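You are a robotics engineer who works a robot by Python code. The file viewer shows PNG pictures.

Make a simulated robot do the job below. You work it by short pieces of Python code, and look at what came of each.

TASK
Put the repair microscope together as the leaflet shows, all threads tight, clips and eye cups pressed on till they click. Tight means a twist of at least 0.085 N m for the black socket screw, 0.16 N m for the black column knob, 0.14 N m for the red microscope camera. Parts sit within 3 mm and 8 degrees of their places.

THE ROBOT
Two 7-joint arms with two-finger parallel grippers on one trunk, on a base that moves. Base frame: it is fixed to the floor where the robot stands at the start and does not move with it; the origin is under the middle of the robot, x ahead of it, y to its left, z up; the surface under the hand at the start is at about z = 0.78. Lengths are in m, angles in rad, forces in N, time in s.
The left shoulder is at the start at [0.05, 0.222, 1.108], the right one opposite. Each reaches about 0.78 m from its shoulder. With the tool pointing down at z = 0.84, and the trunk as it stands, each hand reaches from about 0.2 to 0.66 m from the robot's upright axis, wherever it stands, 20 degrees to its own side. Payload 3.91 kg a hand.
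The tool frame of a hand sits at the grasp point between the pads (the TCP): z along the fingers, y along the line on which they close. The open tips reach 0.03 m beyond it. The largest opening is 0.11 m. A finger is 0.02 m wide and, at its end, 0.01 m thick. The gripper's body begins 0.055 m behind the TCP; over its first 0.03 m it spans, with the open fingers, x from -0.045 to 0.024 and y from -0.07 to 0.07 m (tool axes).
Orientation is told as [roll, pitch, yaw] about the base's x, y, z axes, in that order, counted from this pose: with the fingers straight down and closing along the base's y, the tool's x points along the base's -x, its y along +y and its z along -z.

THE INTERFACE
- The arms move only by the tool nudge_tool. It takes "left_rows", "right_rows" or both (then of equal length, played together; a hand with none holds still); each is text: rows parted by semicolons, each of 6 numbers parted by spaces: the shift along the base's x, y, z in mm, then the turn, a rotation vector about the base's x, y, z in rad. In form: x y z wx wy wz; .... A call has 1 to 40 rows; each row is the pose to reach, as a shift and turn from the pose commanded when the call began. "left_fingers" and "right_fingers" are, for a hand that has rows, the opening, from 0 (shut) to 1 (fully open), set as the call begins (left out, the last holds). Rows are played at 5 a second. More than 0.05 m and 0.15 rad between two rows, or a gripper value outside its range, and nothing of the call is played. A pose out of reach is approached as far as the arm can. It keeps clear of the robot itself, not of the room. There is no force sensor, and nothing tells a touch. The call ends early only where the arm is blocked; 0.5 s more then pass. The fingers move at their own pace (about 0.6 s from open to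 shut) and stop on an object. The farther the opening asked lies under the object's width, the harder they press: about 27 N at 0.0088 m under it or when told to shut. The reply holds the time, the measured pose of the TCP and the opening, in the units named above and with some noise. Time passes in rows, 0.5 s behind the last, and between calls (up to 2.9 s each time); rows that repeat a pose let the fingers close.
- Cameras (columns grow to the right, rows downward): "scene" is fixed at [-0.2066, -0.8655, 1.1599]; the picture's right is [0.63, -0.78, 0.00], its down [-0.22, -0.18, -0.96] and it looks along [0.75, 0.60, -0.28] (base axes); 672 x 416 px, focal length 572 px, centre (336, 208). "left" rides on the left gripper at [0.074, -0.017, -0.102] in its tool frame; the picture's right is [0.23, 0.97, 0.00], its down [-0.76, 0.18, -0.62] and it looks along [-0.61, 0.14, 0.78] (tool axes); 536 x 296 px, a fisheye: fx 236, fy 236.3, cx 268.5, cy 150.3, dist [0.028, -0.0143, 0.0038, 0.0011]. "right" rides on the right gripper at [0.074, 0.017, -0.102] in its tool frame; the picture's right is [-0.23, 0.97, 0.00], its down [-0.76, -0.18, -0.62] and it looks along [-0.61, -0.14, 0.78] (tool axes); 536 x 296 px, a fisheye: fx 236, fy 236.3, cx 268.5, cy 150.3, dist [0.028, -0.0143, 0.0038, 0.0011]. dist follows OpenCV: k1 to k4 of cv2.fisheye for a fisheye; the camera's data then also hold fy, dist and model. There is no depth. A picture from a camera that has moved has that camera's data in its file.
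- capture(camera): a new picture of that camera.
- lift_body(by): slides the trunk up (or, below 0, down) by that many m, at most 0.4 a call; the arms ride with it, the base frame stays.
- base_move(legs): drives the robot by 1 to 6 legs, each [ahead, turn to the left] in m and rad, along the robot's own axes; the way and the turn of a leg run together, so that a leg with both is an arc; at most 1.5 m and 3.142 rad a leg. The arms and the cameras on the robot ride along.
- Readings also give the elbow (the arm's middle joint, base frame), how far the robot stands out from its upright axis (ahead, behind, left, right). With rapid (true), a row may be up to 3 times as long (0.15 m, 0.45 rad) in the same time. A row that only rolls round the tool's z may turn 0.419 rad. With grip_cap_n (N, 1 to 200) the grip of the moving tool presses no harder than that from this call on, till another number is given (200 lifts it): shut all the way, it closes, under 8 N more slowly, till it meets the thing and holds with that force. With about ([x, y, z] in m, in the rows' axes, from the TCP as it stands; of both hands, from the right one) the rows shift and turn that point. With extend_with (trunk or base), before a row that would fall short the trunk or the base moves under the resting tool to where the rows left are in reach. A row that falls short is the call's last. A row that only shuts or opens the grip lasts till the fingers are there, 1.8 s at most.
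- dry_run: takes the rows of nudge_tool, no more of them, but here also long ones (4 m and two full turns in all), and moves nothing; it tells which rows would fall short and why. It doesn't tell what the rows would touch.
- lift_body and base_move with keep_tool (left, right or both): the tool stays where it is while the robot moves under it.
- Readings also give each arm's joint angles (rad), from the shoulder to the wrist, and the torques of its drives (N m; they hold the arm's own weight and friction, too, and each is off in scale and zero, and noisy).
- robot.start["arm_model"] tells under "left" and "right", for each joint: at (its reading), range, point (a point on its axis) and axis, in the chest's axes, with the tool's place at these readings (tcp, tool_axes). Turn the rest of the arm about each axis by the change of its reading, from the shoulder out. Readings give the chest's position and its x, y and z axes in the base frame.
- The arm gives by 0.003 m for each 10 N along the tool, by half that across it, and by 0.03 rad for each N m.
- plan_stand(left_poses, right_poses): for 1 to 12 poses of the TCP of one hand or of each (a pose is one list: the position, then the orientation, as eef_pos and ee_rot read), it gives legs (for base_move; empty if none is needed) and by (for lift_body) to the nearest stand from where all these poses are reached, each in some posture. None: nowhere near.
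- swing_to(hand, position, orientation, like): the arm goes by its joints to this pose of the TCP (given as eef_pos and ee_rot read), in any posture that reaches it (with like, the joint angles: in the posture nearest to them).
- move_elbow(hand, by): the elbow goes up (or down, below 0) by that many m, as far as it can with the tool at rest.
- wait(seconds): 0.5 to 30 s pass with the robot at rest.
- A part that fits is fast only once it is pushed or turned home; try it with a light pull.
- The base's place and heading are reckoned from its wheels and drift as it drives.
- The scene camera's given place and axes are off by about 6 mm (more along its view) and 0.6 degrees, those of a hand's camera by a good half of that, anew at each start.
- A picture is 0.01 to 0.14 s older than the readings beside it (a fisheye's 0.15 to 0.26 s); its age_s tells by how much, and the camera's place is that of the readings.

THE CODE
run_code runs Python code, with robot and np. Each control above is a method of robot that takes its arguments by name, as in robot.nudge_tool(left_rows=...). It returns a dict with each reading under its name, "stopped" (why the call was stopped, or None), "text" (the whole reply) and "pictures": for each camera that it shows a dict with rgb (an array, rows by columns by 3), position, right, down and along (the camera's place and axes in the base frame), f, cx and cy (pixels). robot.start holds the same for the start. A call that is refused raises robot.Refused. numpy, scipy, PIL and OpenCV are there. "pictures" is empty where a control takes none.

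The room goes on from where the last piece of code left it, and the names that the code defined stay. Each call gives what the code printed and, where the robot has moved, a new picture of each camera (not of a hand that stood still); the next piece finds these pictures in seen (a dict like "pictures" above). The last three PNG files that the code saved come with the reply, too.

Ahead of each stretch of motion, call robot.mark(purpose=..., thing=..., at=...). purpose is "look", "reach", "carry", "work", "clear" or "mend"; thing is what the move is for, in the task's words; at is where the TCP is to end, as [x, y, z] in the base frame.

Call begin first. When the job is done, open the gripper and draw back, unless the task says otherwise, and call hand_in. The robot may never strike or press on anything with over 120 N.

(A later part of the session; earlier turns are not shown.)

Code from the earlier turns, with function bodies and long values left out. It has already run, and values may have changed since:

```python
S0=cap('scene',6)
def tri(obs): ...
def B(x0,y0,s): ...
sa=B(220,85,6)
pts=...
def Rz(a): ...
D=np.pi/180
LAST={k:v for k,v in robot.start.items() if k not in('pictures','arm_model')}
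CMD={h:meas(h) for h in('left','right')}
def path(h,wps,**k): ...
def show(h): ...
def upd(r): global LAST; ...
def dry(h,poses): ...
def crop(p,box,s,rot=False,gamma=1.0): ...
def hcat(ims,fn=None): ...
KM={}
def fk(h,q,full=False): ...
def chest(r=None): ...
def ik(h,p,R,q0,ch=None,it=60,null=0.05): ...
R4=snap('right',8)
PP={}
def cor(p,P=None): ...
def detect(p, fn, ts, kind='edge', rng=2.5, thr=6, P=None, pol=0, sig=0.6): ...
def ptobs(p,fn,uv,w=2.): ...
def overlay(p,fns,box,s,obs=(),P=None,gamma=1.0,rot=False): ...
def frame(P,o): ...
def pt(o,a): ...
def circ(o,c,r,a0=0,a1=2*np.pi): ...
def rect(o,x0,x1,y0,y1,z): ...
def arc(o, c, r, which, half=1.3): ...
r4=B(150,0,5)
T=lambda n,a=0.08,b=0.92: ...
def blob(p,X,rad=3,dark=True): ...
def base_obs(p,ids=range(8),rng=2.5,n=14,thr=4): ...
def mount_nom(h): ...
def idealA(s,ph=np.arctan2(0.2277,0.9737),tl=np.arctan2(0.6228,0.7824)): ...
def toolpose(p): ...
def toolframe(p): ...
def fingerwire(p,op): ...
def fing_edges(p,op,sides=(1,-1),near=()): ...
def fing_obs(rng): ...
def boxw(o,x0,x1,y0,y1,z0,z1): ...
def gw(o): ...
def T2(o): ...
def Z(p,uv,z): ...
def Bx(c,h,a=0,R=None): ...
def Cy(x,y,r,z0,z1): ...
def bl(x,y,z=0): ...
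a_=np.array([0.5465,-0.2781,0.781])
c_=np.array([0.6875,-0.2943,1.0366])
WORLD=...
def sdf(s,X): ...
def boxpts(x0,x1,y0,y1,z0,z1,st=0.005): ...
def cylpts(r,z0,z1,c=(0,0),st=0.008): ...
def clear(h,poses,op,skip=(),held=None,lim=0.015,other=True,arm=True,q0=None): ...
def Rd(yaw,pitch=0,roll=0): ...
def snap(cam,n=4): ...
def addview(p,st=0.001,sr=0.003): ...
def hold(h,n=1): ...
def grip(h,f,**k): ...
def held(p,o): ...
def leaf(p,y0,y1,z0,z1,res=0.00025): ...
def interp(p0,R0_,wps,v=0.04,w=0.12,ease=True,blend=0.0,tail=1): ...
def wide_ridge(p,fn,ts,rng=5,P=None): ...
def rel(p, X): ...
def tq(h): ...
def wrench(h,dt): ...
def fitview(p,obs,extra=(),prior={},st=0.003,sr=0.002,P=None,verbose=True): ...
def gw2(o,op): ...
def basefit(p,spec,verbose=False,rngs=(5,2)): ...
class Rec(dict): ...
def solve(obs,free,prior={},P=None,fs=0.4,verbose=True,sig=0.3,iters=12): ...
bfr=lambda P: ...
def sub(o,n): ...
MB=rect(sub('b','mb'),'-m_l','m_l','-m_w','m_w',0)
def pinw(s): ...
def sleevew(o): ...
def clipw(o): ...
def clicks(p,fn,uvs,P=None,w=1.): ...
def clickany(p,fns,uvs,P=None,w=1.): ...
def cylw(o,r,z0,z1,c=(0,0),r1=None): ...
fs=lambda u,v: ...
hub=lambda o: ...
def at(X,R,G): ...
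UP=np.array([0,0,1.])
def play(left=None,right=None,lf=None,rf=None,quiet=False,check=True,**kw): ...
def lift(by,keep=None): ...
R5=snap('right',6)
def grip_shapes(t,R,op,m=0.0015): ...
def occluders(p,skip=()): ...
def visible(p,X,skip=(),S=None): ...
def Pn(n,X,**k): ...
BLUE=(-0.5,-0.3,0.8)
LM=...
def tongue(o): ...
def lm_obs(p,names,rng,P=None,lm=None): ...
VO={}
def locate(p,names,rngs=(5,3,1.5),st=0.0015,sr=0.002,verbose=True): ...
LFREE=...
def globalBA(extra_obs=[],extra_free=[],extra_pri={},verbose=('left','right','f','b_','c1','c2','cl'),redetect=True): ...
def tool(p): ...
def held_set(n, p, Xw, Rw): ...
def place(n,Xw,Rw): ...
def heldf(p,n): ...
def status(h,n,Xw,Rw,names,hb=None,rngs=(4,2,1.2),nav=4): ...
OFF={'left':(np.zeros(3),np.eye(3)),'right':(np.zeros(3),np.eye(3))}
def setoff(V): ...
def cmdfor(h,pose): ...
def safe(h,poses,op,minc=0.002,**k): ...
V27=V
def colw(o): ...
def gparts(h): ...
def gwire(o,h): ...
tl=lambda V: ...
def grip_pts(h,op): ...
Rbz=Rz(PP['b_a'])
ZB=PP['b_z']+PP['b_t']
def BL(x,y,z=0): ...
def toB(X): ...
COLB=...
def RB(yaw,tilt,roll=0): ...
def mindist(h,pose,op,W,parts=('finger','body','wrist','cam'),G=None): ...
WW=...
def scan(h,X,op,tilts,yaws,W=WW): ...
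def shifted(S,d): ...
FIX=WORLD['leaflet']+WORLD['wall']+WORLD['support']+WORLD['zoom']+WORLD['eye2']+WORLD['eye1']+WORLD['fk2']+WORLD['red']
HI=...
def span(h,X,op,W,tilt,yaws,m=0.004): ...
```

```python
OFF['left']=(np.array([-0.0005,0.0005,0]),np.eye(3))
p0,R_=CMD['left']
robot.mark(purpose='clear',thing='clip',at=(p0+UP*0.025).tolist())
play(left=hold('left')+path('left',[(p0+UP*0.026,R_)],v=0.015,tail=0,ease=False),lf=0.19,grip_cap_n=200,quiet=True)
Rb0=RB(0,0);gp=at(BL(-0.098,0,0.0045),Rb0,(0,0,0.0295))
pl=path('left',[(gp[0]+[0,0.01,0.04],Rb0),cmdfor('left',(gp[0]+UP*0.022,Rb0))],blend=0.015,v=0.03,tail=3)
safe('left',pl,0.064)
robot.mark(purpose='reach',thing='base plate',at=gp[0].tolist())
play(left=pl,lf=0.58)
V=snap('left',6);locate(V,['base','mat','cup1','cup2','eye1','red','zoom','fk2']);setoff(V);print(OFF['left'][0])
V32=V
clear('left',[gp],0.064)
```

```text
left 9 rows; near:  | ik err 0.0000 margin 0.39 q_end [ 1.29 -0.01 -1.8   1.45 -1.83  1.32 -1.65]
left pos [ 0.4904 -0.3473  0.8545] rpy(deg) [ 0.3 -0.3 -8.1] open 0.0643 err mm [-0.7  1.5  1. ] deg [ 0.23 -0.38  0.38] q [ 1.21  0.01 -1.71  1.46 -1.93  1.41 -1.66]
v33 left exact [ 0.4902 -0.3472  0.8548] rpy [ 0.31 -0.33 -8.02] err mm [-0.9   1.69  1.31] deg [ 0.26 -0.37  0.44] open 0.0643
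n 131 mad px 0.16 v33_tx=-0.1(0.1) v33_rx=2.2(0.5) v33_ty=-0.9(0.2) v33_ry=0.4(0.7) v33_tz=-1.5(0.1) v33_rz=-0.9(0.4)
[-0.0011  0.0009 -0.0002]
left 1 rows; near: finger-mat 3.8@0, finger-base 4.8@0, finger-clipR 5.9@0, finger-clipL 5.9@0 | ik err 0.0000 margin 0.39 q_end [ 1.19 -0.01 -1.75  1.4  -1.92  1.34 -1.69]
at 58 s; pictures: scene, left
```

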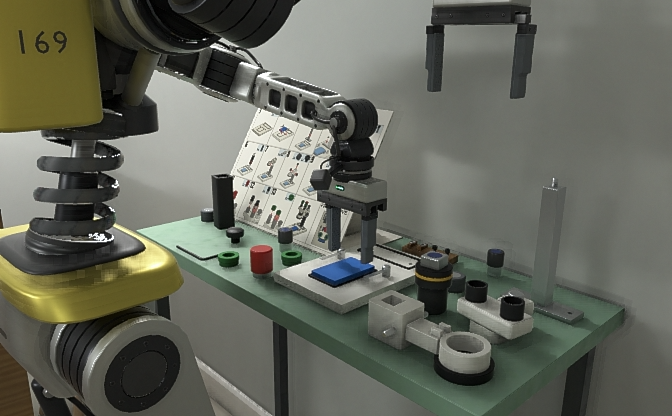

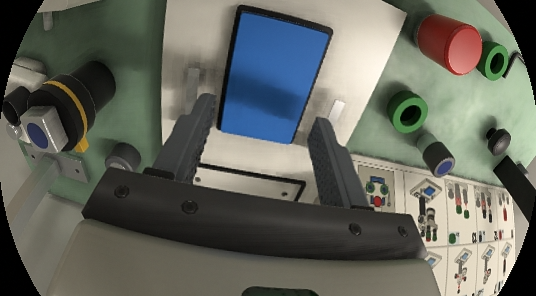

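```python
Sa=snap('scene',6)
play(left=path('left',[cmdfor('left',gp)],v=0.015,tail=0),quiet=True);grip('left',0.0)
t0=tq('left');p0,R_=CMD['left'];dsh=Rbz@np.array([-0.044,-0.017,0]);un=dsh/np.linalg.norm(dsh)
robot.mark(purpose='work',thing='base plate',at=(p0+dsh).tolist())
play(left=[(p0+un*s,R_) for s in(0.0015,0.003,0.0035,0.0035,0.0035)]);print(wrench('left',tq('left')-t0))
Sx=snap('scene',6)
def scene_base(S,P,free=('b_x','b_y','b_a'),rngs=(3,1.5)):
    for rng in rngs:
        O=lm_obs(S,['base','mat'],rng,P);solve(O,list(free),P=P,verbose=rng==rngs[-1])
Q=dict(PP);scene_base(Sa,Q);Q=dict(PP);scene_base(Sx,Q)
hcat([crop(Sa,(270,240,400,320),5),crop(Sx,(270,240,400,320),5)],'a.png')
```

```text
left pos [ 0.49   -0.3468  0.8314] rpy(deg) [-0.3  0.3 -8.5] open 0.055 err mm [-1.7  2.5 -0.3] deg [ 0.15 -0.02  0.3 ] q [ 1.17  0.   -1.73  1.41 -1.94  1.36 -1.7 ]
left pos [ 0.4892 -0.348   0.8325] rpy(deg) [-0.1  0.  -8.5] open 0.055 err mm [0.9 2.  0.8] deg [ 0.33 -0.34  0.3 ] q [ 1.17  0.   -1.73  1.42 -1.95  1.36 -1.69]
[4.6 1.5 0.2]
n 90 mad px 0.15 b_x=587.7(0.1) b_y=-362.8(0.2) b_a=-151.5(2.3)
n 88 mad px 0.15 b_x=587.6(0.1) b_y=-362.8(0.2) b_a=-151.2(2.3)
at 61 s; pictures: scene, left, a.png
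```

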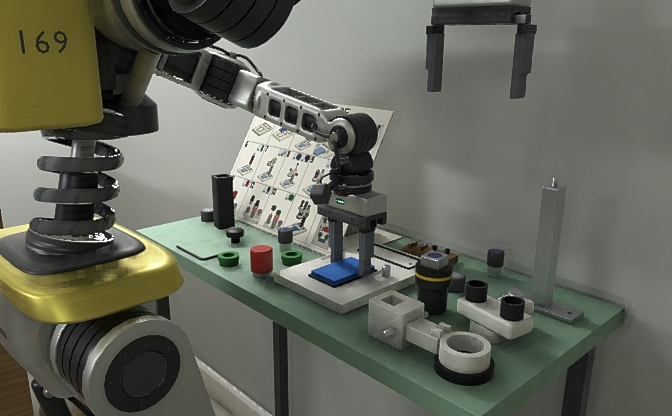

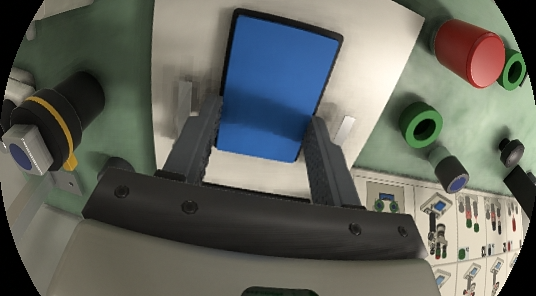

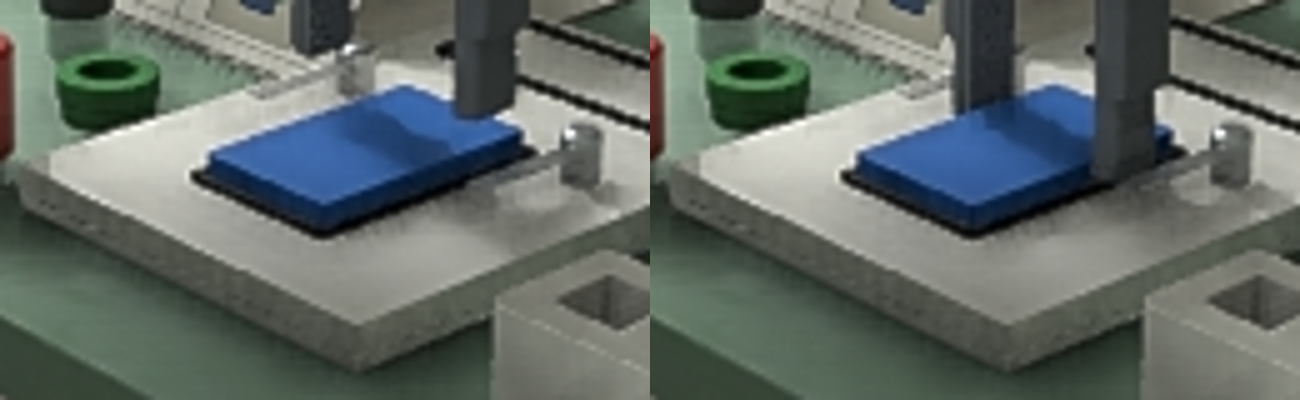

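```python
play(left=[(p0+un*s,R_) for s in(0.005,0.0065,0.0065,0.0065,0.0065)]);print(wrench('left',tq('left')-t0))
Sx=snap('scene',6);Q=dict(PP);scene_base(Sx,Q)
V=snap('left',4)
hcat([crop(Sx,(270,240,400,320),5),crop(V,(190,0,370,200),3)],'a.png')
```

```text
left pos [ 0.4892 -0.3472  0.8327] rpy(deg) [-0.1 -0.6 -8.5] open 0.055 err mm [3.8 3.5 1. ] deg [ 0.19 -0.9   0.3 ] q [ 1.18  0.   -1.74  1.43 -1.96  1.36 -1.68]
[9.1 0.5 1.2]
n 90 mad px 0.18 b_x=587.6(0.1) b_y=-362.8(0.2) b_a=-151.4(2.3)
v37 left exact [ 0.4905 -0.3473  0.8326] rpy [-0.1  -0.61 -8.6 ] err mm [5.13 3.37 0.81] deg [ 0.19 -0.94  0.24] open 0.055
at 63 s; pictures: scene, a.png
```

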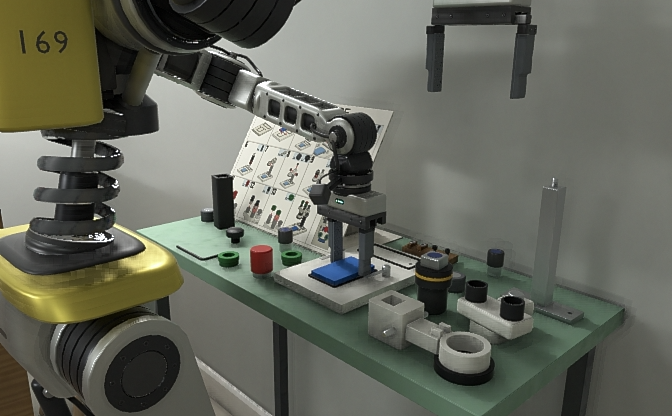

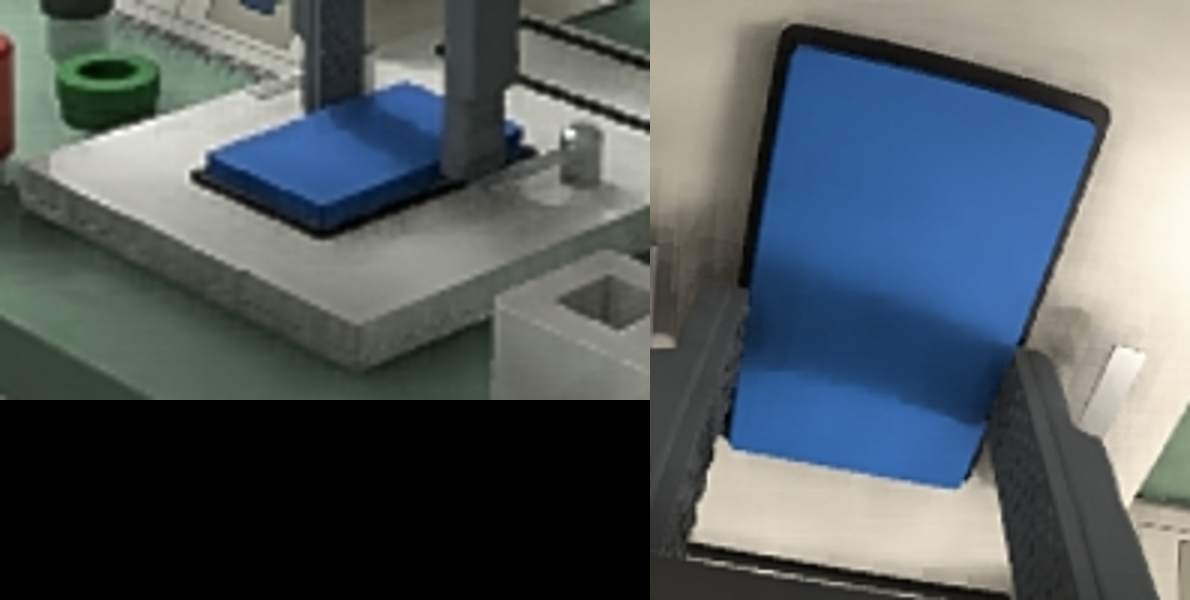

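```python
play(left=[(p0+un*s-UP*0.0005,R_) for s in(0.0085,0.0105,0.012,0.012,0.012,0.012)]);print(wrench('left',tq('left')-t0))
Sx=snap('scene',6);Q=dict(PP);scene_base(Sx,Q)
V=snap('left',4)
hcat([crop(Sx,(270,240,400,320),5),crop(V,(190,0,370,200),3)],'a.png')
```

```text
left pos [ 0.489  -0.3474  0.833 ] rpy(deg) [ 0.3 -0.9 -8.6] open 0.055 err mm [9.  4.5 1.8] deg [ 0.54 -1.24  0.25] q [ 1.18 -0.   -1.74  1.43 -1.96  1.36 -1.67]
[15.   5.6  5.4]
n 89 mad px 0.18 b_x=587.7(0.1) b_y=-362.8(0.2) b_a=-151.3(2.3)
v39 left exact [ 0.4896 -0.3468  0.8341] rpy [ 0.2  -0.98 -8.59] err mm [9.62 5.12 2.89] deg [ 0.43 -1.35  0.25] open 0.055
at 64 s; pictures: scene, a.png
```

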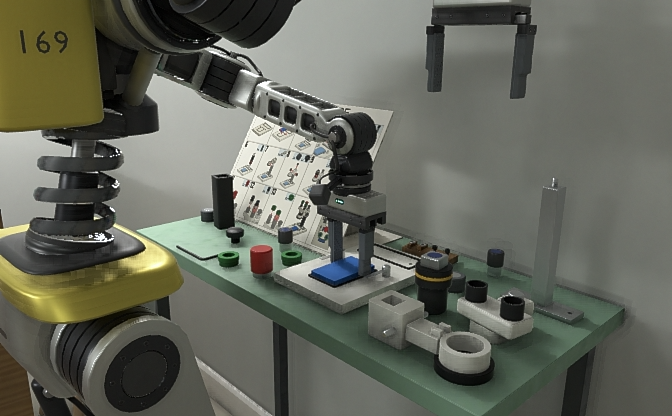

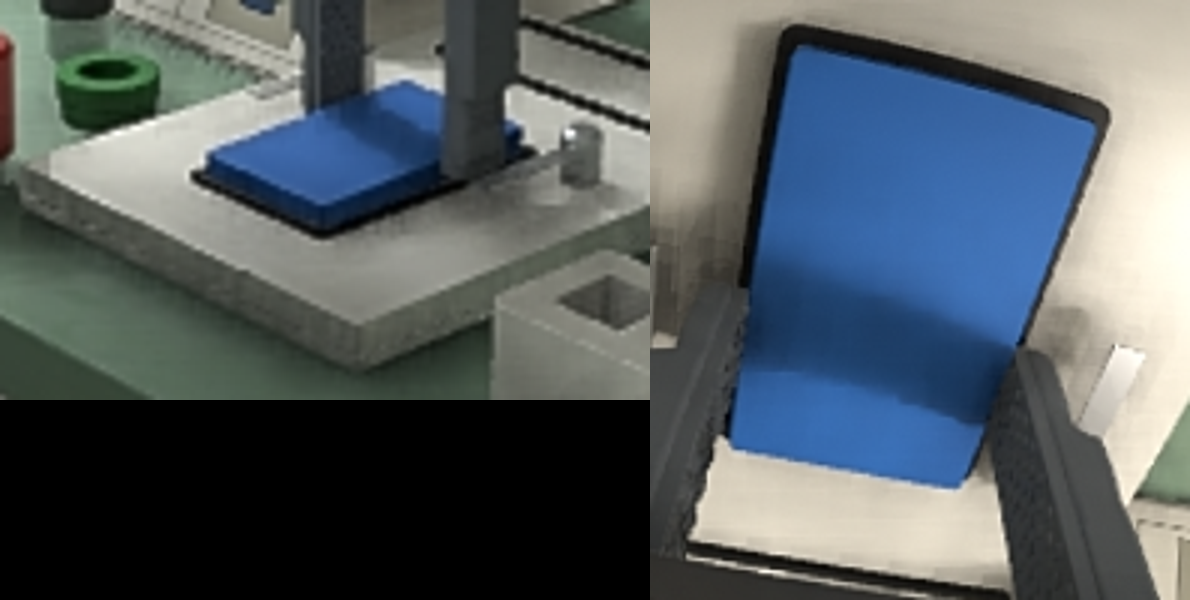

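```python
robot.mark(purpose='clear',thing='base plate',at=(p0+UP*0.05).tolist())
play(left=[(p0+un*s,R_) for s in(0.007,0.003,0.0005,0.0)],quiet=True)
play(left=hold('left',2)+path('left',[(p0+UP*0.035,R_)],v=0.02,tail=3),lf=0.58)
V=snap('left',6);locate(V,['base','cup1','cup2','eye1','red','zoom','fk2']);setoff(V)
Sx=snap('scene',4)
Q=dict(PP);O=[detect(p,f,T(14),'edge',2,4) for p in(V,Sx) for f in MB];solve(O,['mb_x','mb_y','mb_z','mb_a','mb_rx','mb_ry'],P=Q)
```

```text
left pos [ 0.4907 -0.3471  0.8693] rpy(deg) [-0.2  0.2 -8.6] open 0.0643 err mm [-1.   2.2  2.6] deg [ 0.25 -0.1   0.24] q [ 1.24  0.02 -1.69  1.48 -1.89  1.42 -1.67]
v40 left exact [ 0.4913 -0.3467  0.8692] rpy [-0.2   0.22 -8.61] err mm [-0.4   2.57  2.42] deg [ 0.22 -0.1   0.22] open 0.0643
n 143 mad px 0.16 v40_tx=0.1(0.1) v40_rx=0.2(0.6) v40_ty=-1.6(0.2) v40_ry=0.1(0.7) v40_tz=-1.8(0.1) v40_rz=-0.2(0.4)
n 60 mad px 0.18 mb_x=-114.6(0.1) mb_y=13.0(0.2) mb_z=8.3(0.2) mb_a=10.7(4.9) mb_rx=3.1(8.9) mb_ry=-0.1(2.4)
at 67 s; pictures: scene, left
```

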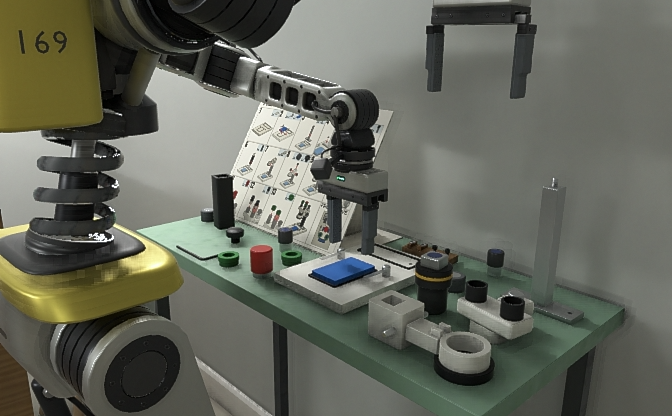

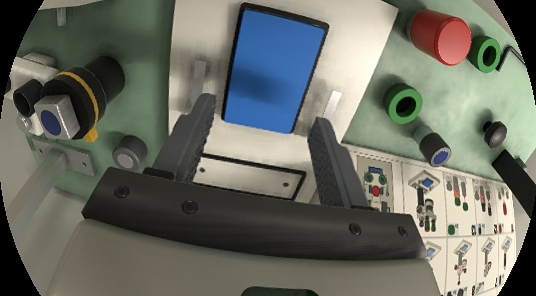

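```python
PP.update(mb_x=-0.1147,mb_y=0.,mb_z=0.0084,mb_a=0.);LFREE=[k for k in LFREE if not k.startswith(('mb_','c1_','c2_','cl_'))]
Q=dict(PP);O=[detect(p,f,T(14),'edge',2,4) for p in(V,Sx) for f in MB];solve(O,['mb_x','mb_y','mb_z','mb_a','mb_rx','mb_ry'],P=Q)
LM['mat']=[(MB[1],'edge',BLUE,12),(MB[3],'edge',1,12)]
V40=V
WORLD['holder']=[Bx((0.67,-0.392,0.7855),(0.018,0.052,0.006),-0.02)]
WORLD['screws']=[Cy(*HI[k][:2],0.0043,0.79,0.8032) for k in('s1','s2')]
WORLD['column']=[Bx((PP['co_x'],PP['co_y'],0.7835),(0.02,0.057,0.004),PP['co_a']),Bx((PP['co_x'],PP['co_y'],0.872),(0.0117,0.0117,0.093),PP['co_a']),Cy(PP['co_x'],PP['co_y'],0.004,0.96,0.978)]
Rw=Rd(-0.02,-35*D)
def corner_g(tilt,h,dx):
    # tool point that lies h above and dx beyond the pad's lowest corner, for a hand leaning by tilt
    s,c=np.sin(tilt*D),np.cos(tilt*D);return np.array([0.01-h*s-dx*c,0,0.0295-h*c+dx*s])
Gw=corner_g(35,0.0025,0.0009)
hov=at(HI['w2']+UP*0.022,Rw,Gw)
pl=path('left',[((0.56,-0.365,0.868),Rd(-0.08,-20*D)),cmdfor('left',hov)],blend=0.03,tail=3,v=0.035,w=0.1)
safe('left',pl+[at(HI['w2'],Rw,Gw)],0.015);dry('left',pl+[at(HI['w2'],Rw,Gw)])
Rco=Rd(PP['co_a']);pr=path('right',[((PP['co_x'],PP['co_y'],1.06),Rco),((PP['co_x'],PP['co_y'],1.02),Rco)],blend=0.03,tail=3,v=0.03)
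safe('right',pr+[((PP['co_x'],PP['co_y'],0.955),Rco)],0.045)
```

```text
n 101 mad px 0.10 mb_x=-114.5(0.1) mb_y=-0.4(0.1) mb_z=8.4(0.1) mb_a=0.1(1.8) mb_rx=-3.2(3.2) mb_ry=-0.7(1.8)
left 13 rows; near: finger-screws 2.4@12, finger-holder 5.5@12 | ik err 0.0000 margin 0.18 q_end [ 1.23 -0.22 -1.96  0.9  -2.34  1.06 -1.52]
every row is in reach
right 13 rows; near: finger-column 10.8@12 | ik err 0.0001 margin 0.02 q_end [-1.13  2.39  0.61  1.43 -1.1   1.02 -2.7 ]
at 67 s; pictures: scene
```

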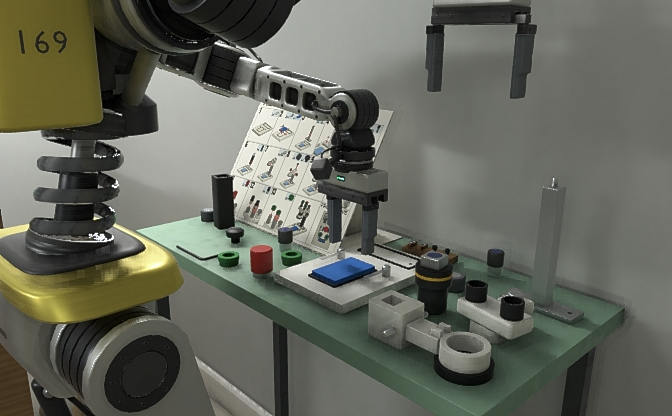

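```python
def iks(h,pose,n=40,ch=None,seed=0):
    rs=np.random.RandomState(seed);m=KM[h];out=[];cp,cR=ch or chest()
    for i in range(n):
        q,e=ik(h,*pose,m['lo']+(m['hi']-m['lo'])*rs.uniform(.1,.9,7),ch=ch,it=80,null=0.08)
        if e<5e-4 and all(np.abs(q-o[0]).max()>0.5 for o in out):out.append((q,np.min(np.minimum(q-m['lo'],m['hi']-q)),cp+cR@fk(h,q,True)[3][3]))
    return sorted(out,key=lambda a:-a[1])
seq={'col':((PP['co_x'],PP['co_y'],0.955),Rco),'colplace':(BL(0,0,0.176),RB(0,0)),'w1':at(HI['w1'],RB(3,0),(0.004,0,0.027)),'holeR':at(BL(0,-0.045,0.01),RB(90,20),(0.004,0,0.027)),'s2':at(HI['s2'],RB(80,30),(0.004,0,0.027)),'holeR150':at(BL(0,-0.045,0.01),RB(150,25),(0.004,0,0.027)),'holeR10':at(BL(0,-0.045,0.01),RB(10,30),(0.004,0,0.027)),'holeL':at(BL(0,0.045,0.01),RB(0,35),(0.004,0,0.027))}
for k,ps in seq.items():
    print(k)
    for q,m_,e in iks('right',ps,24)[:4]:print('   ',np.round(q,2),'margin %.2f'%m_,'elbow',np.round(e,2))
r=dry('right',[(np.array(p),R) for p,R in seq.values()])
```

```text
col
    [ 1.35  0.95 -1.45  1.43  1.45 -1.49  0.53] margin 0.51 elbow [ 0.32 -0.71  1.17]
    [ 1.46  0.96 -1.61  1.43 -1.62  1.43 -2.6 ] margin 0.40 elbow [ 0.32 -0.71  1.19]
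    [-1.12  2.4   0.59  1.43  2.06 -1.01  0.44] margin 0.03 elbow [ 0.35 -0.68  1.29]
    [ 1.11 -0.38  1.08  1.43 -1.1  -1.79 -0.84] margin 0.02 elbow [ 0.43 -0.4   1.09]
colplace
    [ 1.59  0.44 -1.74  1.59 -1.56  1.41 -1.96] margin 0.60 elbow [ 0.43 -0.6   1.21]
    [ 1.22  0.41 -1.24  1.59  1.25 -1.75  1.13] margin 0.25 elbow [ 0.41 -0.59  1.12]
w1
    [ 1.25  0.09 -1.68  0.77 -1.71  1.25 -2.43] margin 0.49 elbow [ 0.44 -0.5   1.11]
    [ 1.14  0.08 -1.41  0.78  1.18 -1.35  0.68] margin 0.49 elbow [ 0.43 -0.5   1.09]
    [ 0.95 -0.   -0.88  0.78  0.68 -1.52  0.56] margin 0.40 elbow [ 0.41 -0.47  1.05]
holeR
    [ 0.74  0.58 -0.97  1.51  1.16 -1.34 -0.85] margin 0.67 elbow [ 0.33 -0.63  1.02]
    [ 0.85  0.63 -1.16  1.51 -1.88  1.23  2.34] margin 0.67 elbow [ 0.34 -0.64  1.05]
s2
    [ 1.17  0.55 -1.62  1.05 -1.25  0.86  2.07] margin 0.94 elbow [ 0.39 -0.62  1.1 ]
    [ 0.91  0.5  -1.08  1.05 -1.68  1.1   2.1 ] margin 0.90 elbow [ 0.36 -0.61  1.05]
    [ 0.74  0.36 -0.65  1.05  1.13 -1.3  -1.11] margin 0.70 elbow [ 0.35 -0.58  1.01]
holeR150
    [ 1.21  0.41 -1.63  1.03 -1.34  1.4   1.12] margin 0.61 elbow [ 0.41 -0.59  1.11]
    [ 1.11  0.41 -1.43  1.03  1.63 -1.49 -2.01] margin 0.52 elbow [ 0.4  -0.59  1.09]
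holeR10
    [ 0.66  0.64 -1.19  1.86  0.4  -1.26  1.02] margin 0.65 elbow [ 0.3  -0.64  1.02]
    [ 0.22  0.31 -0.57  1.86  0.14 -1.4   0.5 ] margin 0.60 elbow [ 0.23 -0.55  0.93]
    [ 1.14  0.67 -1.79  1.86 -2.6   1.08 -1.74] margin 0.26 elbow [ 0.36 -0.65  1.1 ]
holeL
    [ 0.73  0.33 -1.33  1.71  0.19 -1.44  1.34] margin 0.57 elbow [ 0.35 -0.56  1.  ]
    [ 0.3   0.09 -0.8   1.71 -0.17 -1.44  0.84] margin 0.50 elbow [ 0.26 -0.49  0.93]
    [ 1.31  0.26 -2.04  1.71 -2.58  1.22 -1.24] margin 0.28 elbow [ 0.43 -0.55  1.12]
    [ 0.15 -0.08 -0.59  1.71  2.81  1.38 -2.53] margin 0.06 elbow [ 0.23 -0.43  0.92]
right hand would fall short: row 2, 3, 4, 5, 6, 7, 8 (row 2: joint 1, 2 at its end (1 is at the shoulder); short by 0.13 m and 0.0 rad; the last pose is in reach with the trunk moved by -0.25 m; with extend_with the robot looks for a place from which the rows are in reach)
at 67 s; pictures: scene
```

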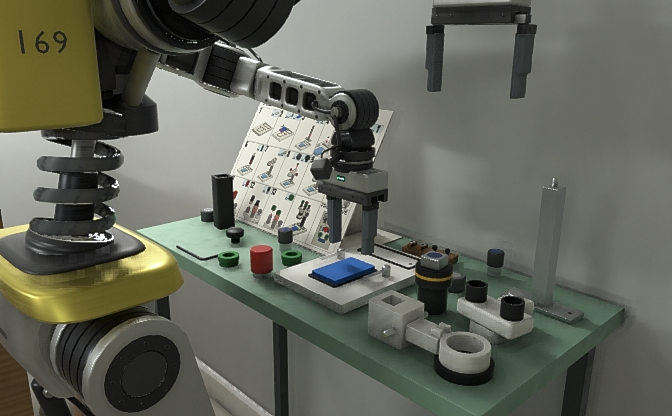

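```python
qa=np.array(LAST['right_joint angles']);cp,cR=chest()
for tgt in((0.52,-0.59,1.12),(0.56,-0.61,1.10)):
    qb,e=ik('right',tgt,Rco,[1.5,1.0,-1.5,1.6,1.5,-1.6,0.5]);print(tgt,np.round(qb,2),e)
    ps=[]
    for s in np.linspace(0,1,11):
        p,R,J,Pn_=fk('right',qa+(qb-qa)*s,True);ps.append((cp+cR@p,cR@R));print('  ',np.round(cp+cR@p,2),np.round(cR@R[:,2],1),'elbow',np.round(cp+cR@Pn_[3],2))
    clear('right',ps,0.11,arm=False,lim=0.1)
```

```text
(0.52, -0.59, 1.12) [ 1.91  1.11 -1.66  1.8   1.77 -1.74  0.76] 1.4859108264992806e-16
   [ 0.48 -0.55  1.13] [ 0.  0. -1.] elbow [ 0.24 -0.68  1.4 ]
   [ 0.51 -0.54  1.17] [ 0.3  0.4 -0.9] elbow [ 0.19 -0.7   1.38]
   [ 0.55 -0.56  1.23] [ 0.6  0.5 -0.6] elbow [ 0.14 -0.72  1.36]
   [ 0.57 -0.62  1.29] [ 0.9  0.4 -0.2] elbow [ 0.12 -0.73  1.32]
   [ 0.58 -0.69  1.31] [1.  0.2 0. ] elbow [ 0.11 -0.74  1.28]
   [ 0.59 -0.75  1.29] [ 1.  -0.1  0. ] elbow [ 0.12 -0.75  1.24]
   [ 0.6  -0.77  1.23] [ 1.  -0.3 -0.2] elbow [ 0.14 -0.76  1.22]
   [ 0.61 -0.75  1.17] [ 0.9 -0.2 -0.5] elbow [ 0.17 -0.76  1.2 ]
   [ 0.61 -0.69  1.13] [ 0.7 -0.1 -0.7] elbow [ 0.21 -0.75  1.2 ]
   [ 0.57 -0.63  1.11] [ 0.4  0.  -0.9] elbow [ 0.25 -0.75  1.22]
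   [ 0.52 -0.59  1.12] [-0. -0. -1.] elbow [ 0.27 -0.73  1.26]
right 11 rows; near: finger-wall 23.6@7, finger-otherhand 83.3@0, body-wall 90.6@8 
(0.56, -0.61, 1.1) [ 1.83  1.03 -1.66  1.61  1.71 -1.7   0.64] 2.670577196405332e-16
   [ 0.48 -0.55  1.13] [ 0.  0. -1.] elbow [ 0.24 -0.68  1.4 ]
   [ 0.52 -0.55  1.17] [ 0.3  0.4 -0.9] elbow [ 0.19 -0.7   1.38]
   [ 0.55 -0.57  1.23] [ 0.6  0.5 -0.6] elbow [ 0.15 -0.72  1.35]
   [ 0.58 -0.64  1.28] [ 0.9  0.4 -0.2] elbow [ 0.12 -0.74  1.32]
   [ 0.59 -0.72  1.3 ] [1.  0.1 0. ] elbow [ 0.11 -0.75  1.27]
   [ 0.6  -0.79  1.27] [ 1.  -0.2  0. ] elbow [ 0.13 -0.75  1.24]
   [ 0.61 -0.81  1.21] [ 0.9 -0.3 -0.2] elbow [ 0.15 -0.76  1.21]
   [ 0.63 -0.78  1.14] [ 0.8 -0.3 -0.5] elbow [ 0.19 -0.76  1.19]
   [ 0.63 -0.72  1.1 ] [ 0.6 -0.1 -0.8] elbow [ 0.23 -0.75  1.2 ]
   [ 0.6  -0.66  1.08] [ 0.3 -0.  -0.9] elbow [ 0.27 -0.74  1.22]
   [ 0.56 -0.61  1.1 ] [ 0. -0. -1.] elbow [ 0.3  -0.72  1.25]
right 11 rows; near: finger-wall 3.9@7, body-wall 63.1@8, finger-column 74.0@9, finger-otherhand 83.3@0, wrist-wall 98.5@10
at 67 s; pictures: none, as the robot has not moved
```

```python
for tgt in((0.48,-0.58,1.10),(0.46,-0.57,1.10),(0.45,-0.58,1.08)):
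    qb,e=ik('right',tgt,Rco,[1.5,1.0,-1.5,1.6,1.5,-1.6,0.5]);ps=[]
    for s in np.linspace(0,1,21):
        p,R=fk('right',qa+(qb-qa)*s);ps.append((cp+cR@p,cR@R))
    P_=np.array([p for p,R in ps]);print(tgt,np.round(qb,2),'dev',np.max(np.linalg.norm(P_-(P_[0]+P_[-1])/2,axis=1)).round(2))
    clear('right',ps,0.11,arm=False,lim=0.1)
```

```text
(0.48, -0.58, 1.1) [ 1.84  1.22 -1.6   2.    1.75 -1.73  0.85] dev 0.26
right 21 rows; near: finger-wall 48.9@14, finger-otherhand 75.0@1, finger-column 99.8@16 
(0.46, -0.57, 1.1) [ 1.84  1.25 -1.58  2.09  1.77 -1.74  0.91] dev 0.25
right 21 rows; near: finger-wall 59.9@14, finger-otherhand 73.7@1 
(0.45, -0.58, 1.08) [ 1.73  1.32 -1.52  2.13  1.71 -1.72  0.88] dev 0.25
right 21 rows; near: finger-wall 67.3@13, finger-otherhand 72.8@1, finger-column 98.4@16
at 67 s; pictures: none, as the robot has not moved
```

```python
tgt=(0.48,-0.58,1.10);qb,e=ik('right',tgt,Rco,[1.5,1.0,-1.5,1.6,1.5,-1.6,0.5])
robot.mark(purpose='reach',thing='column',at=[PP['co_x'],PP['co_y'],0.955])
try:
    r=robot.swing_to(hand='right',position=list(tgt),orientation=[0,0,float(PP['co_a'])],like=qb.tolist());upd(r);CMD['right']=(np.array(tgt),Rco);print(r['text']);show('right')
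except robot.Refused as ex:print('refused',ex)
```

```text
time_s: 72.2
left_eef_pos: [0.4908, -0.3475, 0.869]
left_ee_rot: [-0.005, 0.004, -0.15]
left_opening: 0.0643
left_joint angles: [1.23, 0.021, -1.672, 1.489, -1.899, 1.436, -1.674]
left_joint torques: [16.54, -1.31, 5.16, 2.0, -0.03, -0.15, 0.13]
left_elbow: [0.4887, -0.063, 1.1009]
right_eef_pos: [0.4803, -0.5795, 1.1008]
right_ee_rot: [-0.002, -0.002, -0.168]
right_opening: 0.11
right_joint angles: [1.808, 1.215, -1.548, 1.995, 1.745, -1.759, 0.853]
right_joint torques: [8.74, -1.6, 5.63, -0.32, 0.01, 0.11, -0.14]
right_elbow: [0.2503, -0.7402, 1.2334]
trunk travel left (down, up): [-0.449, 0.034]
robot x, y, heading: [0.1348, -0.2341, -0.107]
stands out: [0.429, 0.293, 0.293, 0.557]
chest position: [0.1356, -0.2333, 1.2033]
chest axes: [[0.9939, -0.1107, -0.0001], [0.1107, 0.9939, 0.0], [0.0001, 0.0, 1.0]]
right pos [ 0.4803 -0.5795  1.1008] rpy(deg) [-0.1 -0.1 -9.6] open 0.11 err mm [0.3 0.5 0.8] deg [-0.13 -0.09 -0.2 ] q [ 1.81  1.22 -1.55  2.    1.74 -1.76  0.85]
at 72 s; pictures: scene, right
```

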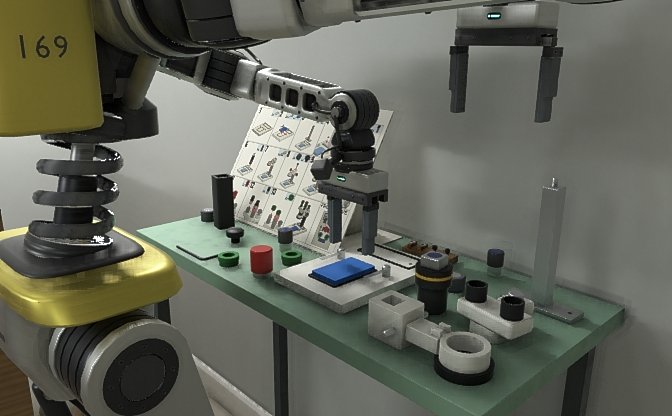

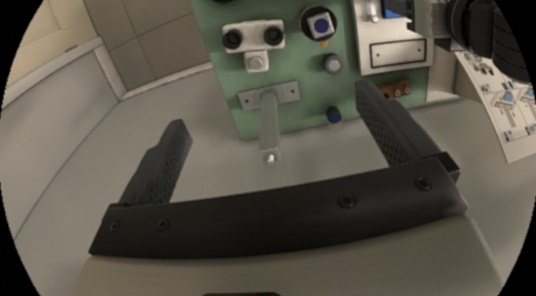

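```python
R6=snap('right',8);locate(R6,['base','eye2','zoom','fk2']);setoff(R6)
pr=path('right',[((PP['co_x']-0.01,PP['co_y'],1.06),Rco),((PP['co_x'],PP['co_y'],1.02),Rco)],blend=0.03,tail=3,v=0.03)
safe('right',pr+[((PP['co_x'],PP['co_y'],0.955),Rco)],0.045)
robot.mark(purpose='reach',thing='washer and column',at=at(HI['w2'],Rw,Gw)[0].tolist())
play(left=pl,right=pr,lf=0.15,rf=0.4)
VW=snap('left',10);R7=snap('right',10);Sw=snap('scene',8)
locate(VW,['base','eye2','fk2']);locate(R7,['base','eye2','fk2'])
hcat([crop(VW,(215,45,335,135),8,gamma=0.7),crop(R7,(370,35,450,125),7,gamma=0.7)],'a.png')
```

```text
v42 right exact [ 0.4797 -0.5779  1.1   ] rpy [-0.14 -0.16 -9.51] err mm [-0.31  2.1  -0.05] deg [-0.16 -0.14 -0.08] open 0.11
n 106 mad px 0.12 v42_tx=0.5(0.5) v42_rx=0.0(1.3) v42_ty=-1.4(0.5) v42_ry=-1.0(1.5) v42_tz=1.2(0.7) v42_rz=3.1(0.9)
right 12 rows; near: finger-column 10.8@11 | ik err 0.0000 margin 0.27 q_end [ 1.48  0.96 -1.63  1.43  1.54 -1.43  0.54]
left pos [ 0.659  -0.38    0.8503] rpy(deg) [ -0.1 -34.7  -0.9] open 0.0164 err mm [-1.7  1.1  2. ] deg [0.19 0.24 0.41] q [ 1.24 -0.18 -1.84  0.98 -2.39  1.15 -1.56]
right pos [ 0.5923 -0.6273  1.0204] rpy(deg) [ 0.   0.  -9.6] open 0.0436 err mm [-1.7 -1.9  0.4] deg [ 0.    0.   -0.14] q [ 1.6   0.97 -1.6   1.46  1.59 -1.57  0.54]
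v43 left exact [ 0.6597 -0.3792  0.85  ] rpy [ -0.05 -34.8   -0.98] err mm [-1.01  1.86  1.74] deg [0.19 0.11 0.35] open 0.0164
v44 right exact [ 0.5933 -0.6265  1.0213] rpy [-0.08 -0.02 -9.46] err mm [-0.73 -1.04  1.25] deg [-0.08 -0.01 -0.03] open 0.0436
n 63 mad px 0.34 v43_tx=0.6(0.2) v43_rx=3.0(1.0) v43_ty=-1.7(0.3) v43_ry=-0.2(1.7) v43_tz=-2.1(0.2) v43_rz=1.1(1.1)
n 37 mad px 0.12 v44_tx=-0.9(0.7) v44_rx=-0.7(1.7) v44_ty=-1.7(0.6) v44_ry=0.7(1.8) v44_tz=0.7(0.7) v44_rz=-0.5(1.2)
at 75 s; pictures: scene, right, left, a.png
```

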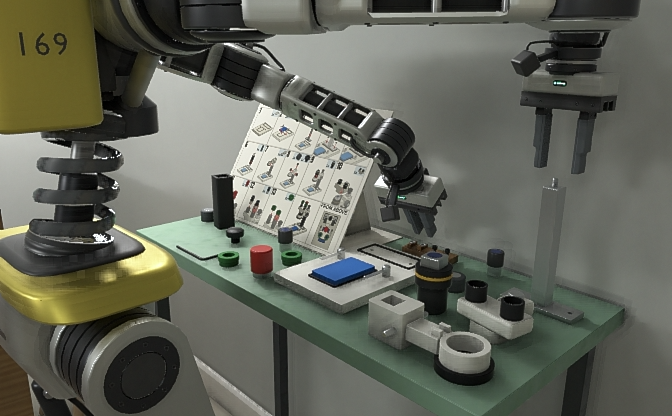

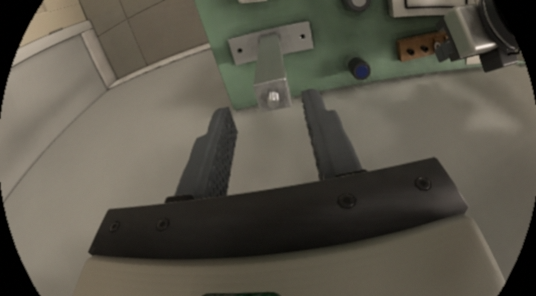

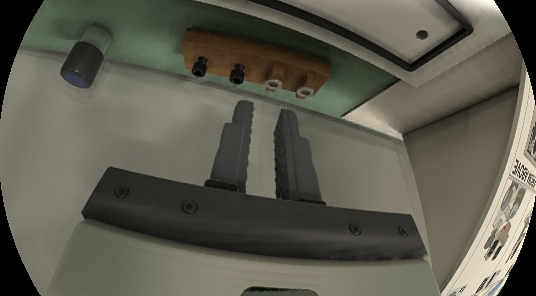

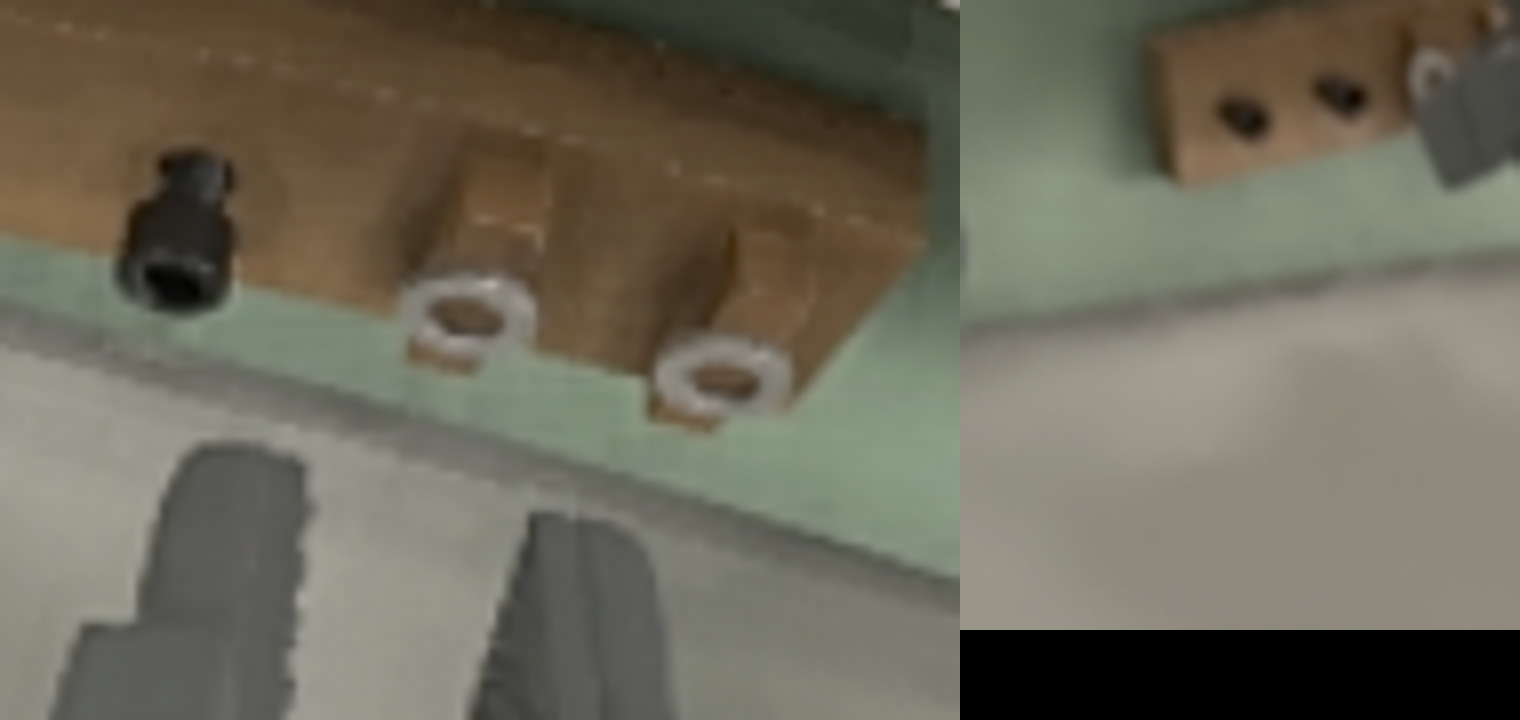

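```python
vw=B(215,45,8);r7=lambda u,v:B(370,35,7)(u-960,v);v27=lambda u,v:B(140,135,9)(810-u,450-v);s1_=B(398,232,12)
print('w2',tri([(cor(VW),vw(468,313)),(cor(R7),r7(1435,75)),(cor(S0),s1_(305,155))]))
print('w1',tri([(cor(VW),vw(724,378)),(cor(S0),s1_(175,124)),(cor(R5),B(335,75,11)(715-168,440-(675-450)))]))
print('s1',tri([(cor(VW),vw(172,285)),(cor(R7),r7(1350,102)),(cor(S0),s1_(441,166))]))
hcat([crop(R6,(375,72,420,105),14,gamma=0.7),crop(VW,(175,20,255,90),9,gamma=0.6)],'a.png')
```

```text
w2 (array([ 0.6698, -0.3793,  0.8008]), [array([-0.2,  0.1]), array([-0.6,  0.2]), array([-0.6, -0.3])])
w1 (array([ 0.6686, -0.3567,  0.8012]), [array([ 0.3, -1.1]), array([-0.7, -0.4]), array([-0.5,  0.5])])
s1 (array([ 0.6694, -0.4041,  0.8041]), [array([-0.4,  0. ]), array([0.3, 0. ]), array([-0. ,  0.2])])
at 75 s; pictures: a.png
```

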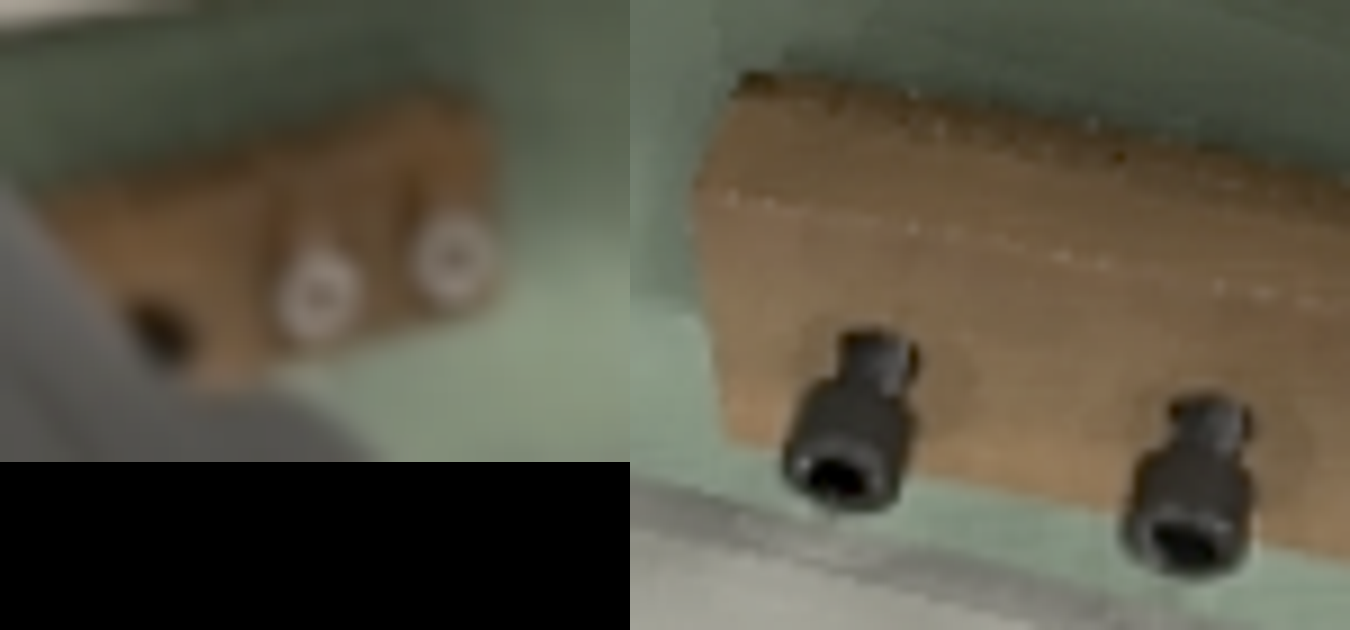

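```python
PP.update(h_x=0.6695,h_y=-0.3917,h_z=0.7795,h_a=0.0,h_s=0.024,h_wz=0.0215,h_sz=0.0245,h_t=0.012,h_l=0.017,h_w=0.048,w_o=0.006,w_i=0.0032,w_t=0.0016,s_r=0.005,s_h=0.006,s_k=0.003,h_rl=0.012,h_rw=0.0035)
for k in('w1','w2','s1','s2'):PP[k+'_dx']=0.;PP[k+'_dy']=0.
IDX={'w1':1.5,'w2':0.5,'s1':-0.5,'s2':-1.5}
def hc(k): return (k+'_dx','%f*h_s+%s_dy'%(IDX[k],k))
def wash(k): return [(arc('h',(*hc(k),'h_wz'),'w_o','far',1.7),'edge',(-0.3,-0.2,0.8),12),(circ('h',(*hc(k),'h_wz'),'w_i'),'edge',(0,-0.3,-0.7),12),(arc('h',(*hc(k),'h_wz-w_t'),'w_o','near',1.4),'edge',(-0.3,0,0.8),10)]
def scr(k):
    c=cylw('h','s_r','h_sz-s_h','h_sz-0.0004',hc(k));return [(c[0],'edge',0,5),(c[1],'edge',0,5),(c[3],'edge',-1,10),(arc('h',(*hc(k),'h_sz-s_h'),'s_r','near',1.4),'edge',-1,8)]
HT=rect('h','-h_l','h_l','-h_w','h_w','h_t');HB=rect('h','-h_l','h_l','-h_w','h_w',0);WOOD=(0.8,-0.6,-0.3)
LM['w1']=wash('w1');LM['w2']=wash('w2');LM['s1']=scr('s1');LM['s2']=scr('s2');LM['holder']=[(HT[1],'edge',WOOD,10),(HT[0],'edge',WOOD,5),(HT[2],'edge',WOOD,5),(HB[3],'edge',WOOD,10)]
WORLD.pop('screws');WORLD['s1']=[Cy(0.6695,-0.404,0.005,0.79,0.804)];WORLD['s2']=[Cy(0.6695,-0.428,0.005,0.79,0.804)]
WORLD['w1']=[Cy(0.6695,-0.3557,0.006,0.7994,0.801)];WORLD['w2']=[Cy(0.6695,-0.3797,0.006,0.7994,0.801)]
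r6=B(375,72,14);vw2=lambda u,v:B(175,20,9)(u-630,v);hp_=lambda k,z:pt('h',(*hc(k),z))
OHP=[ptobs(R6,hp_('w2','h_wz'),r6(321,297),1.5),ptobs(R6,hp_('w1','h_wz'),r6(457,260),1.5),ptobs(R7,hp_('w2','h_wz'),r7(1436,76),1),ptobs(S0,hp_('w2','h_wz'),s1_(305,155),1),ptobs(S0,hp_('w1','h_wz'),s1_(175,124),1),
ptobs(VW,hp_('w2','h_wz'),vw(468,315),1),ptobs(VW,hp_('w1','h_wz'),vw(724,379),1),ptobs(VW,hp_('s1','h_sz'),vw2(1186,547),1),ptobs(VW,hp_('s2','h_sz'),vw2(836,481),1)]
OHP+=[ptobs(p,hp_(k,'h_sz-0.004'),blob(p,hp_(k,'h_sz-0.004')(PP,np.zeros(1))[0],r_),0.7) for p,r_ in((R7,4),) for k in('s1','s2')]
HFREE=['h_x','h_y','h_a','h_s','h_wz','h_sz','h_t','h_l','h_w','w_o','w_i','s_r','s_h'];HD=[k+d for k in IDX for d in('_dx','_dy')];HPRI={k:(0,0.0003) for k in HD};HPRI.update({k:(PP[k],0.002) for k in('h_t','h_l','h_w','w_o','w_i','s_r','s_h')})
vp={**addview(VW,0.002,0.002)}
solve(OHP,['h_x','h_y','h_a','h_s','h_wz','h_sz'])
for rng in(3,2,1.2):
    OHE=lm_obs(VW,['w1','w2','s1','s2','holder'],rng)+lm_obs(V27,['s1','s2','holder'],rng*.7)+lm_obs(R7,['holder'],rng)+lm_obs(S0,['s1','s2'],rng*.7)
    solve(OHP+OHE+VO[VW['name']][2],HFREE+HD+list(vp),{**HPRI,**vp},verbose=rng<2)
ribs=[f for k in('w1','w2') for f in rect('h','-h_rl','h_rl','%f*h_s-h_rw'%IDX[k],'%f*h_s+h_rw'%IDX[k],'h_wz-w_t')]
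allh=[f[0] for k in('w1','w2','s1','s2') for f in LM[k]]+HT+ribs
hcat([overlay(VW,allh,(175,20,335,115),7,OHE,gamma=0.7),overlay(S0,allh,(398,232,462,268),7,gamma=0.7)],'a.png')
```

```text
n 22 mad px 0.38 h_x=670.2(0.4) h_y=-391.7(0.2) h_a=-39.0(11.4) h_s=23.9(0.2) h_wz=20.8(0.4) h_sz=24.2(0.4)
n 320 mad px 0.26 h_x=670.0(0.1) h_y=-392.4(0.2) h_a=-39.9(2.8) h_s=24.7(0.1) h_wz=21.3(0.2) h_sz=24.7(0.1) h_t=12.2(0.2) h_l=16.2(0.1) h_w=48.4(0.2) w_o=5.4(0.1) w_i=3.1(0.1) s_r=4.6(0.0) s_h=6.0(0.1) w1_dx=0.1(0.2) w1_dy=-0.7(0.3) w2_dx=-0.1(0.2) w2_dy=0.8(0.2) s1_dx=-0.1(0.2) s1_dy=0.5(0.2) s2_dx=-0.2(0.2) s2_dy=-0.6(0.3) v43_tx=0.7(0.1) v43_rx=3.9(0.8) v43_ty=-2.2(0.2) v43_ry=2.3(1.3) v43_tz=-1.8(0.1) v43_rz=2.0(1.0)
at 75 s; pictures: a.png
```

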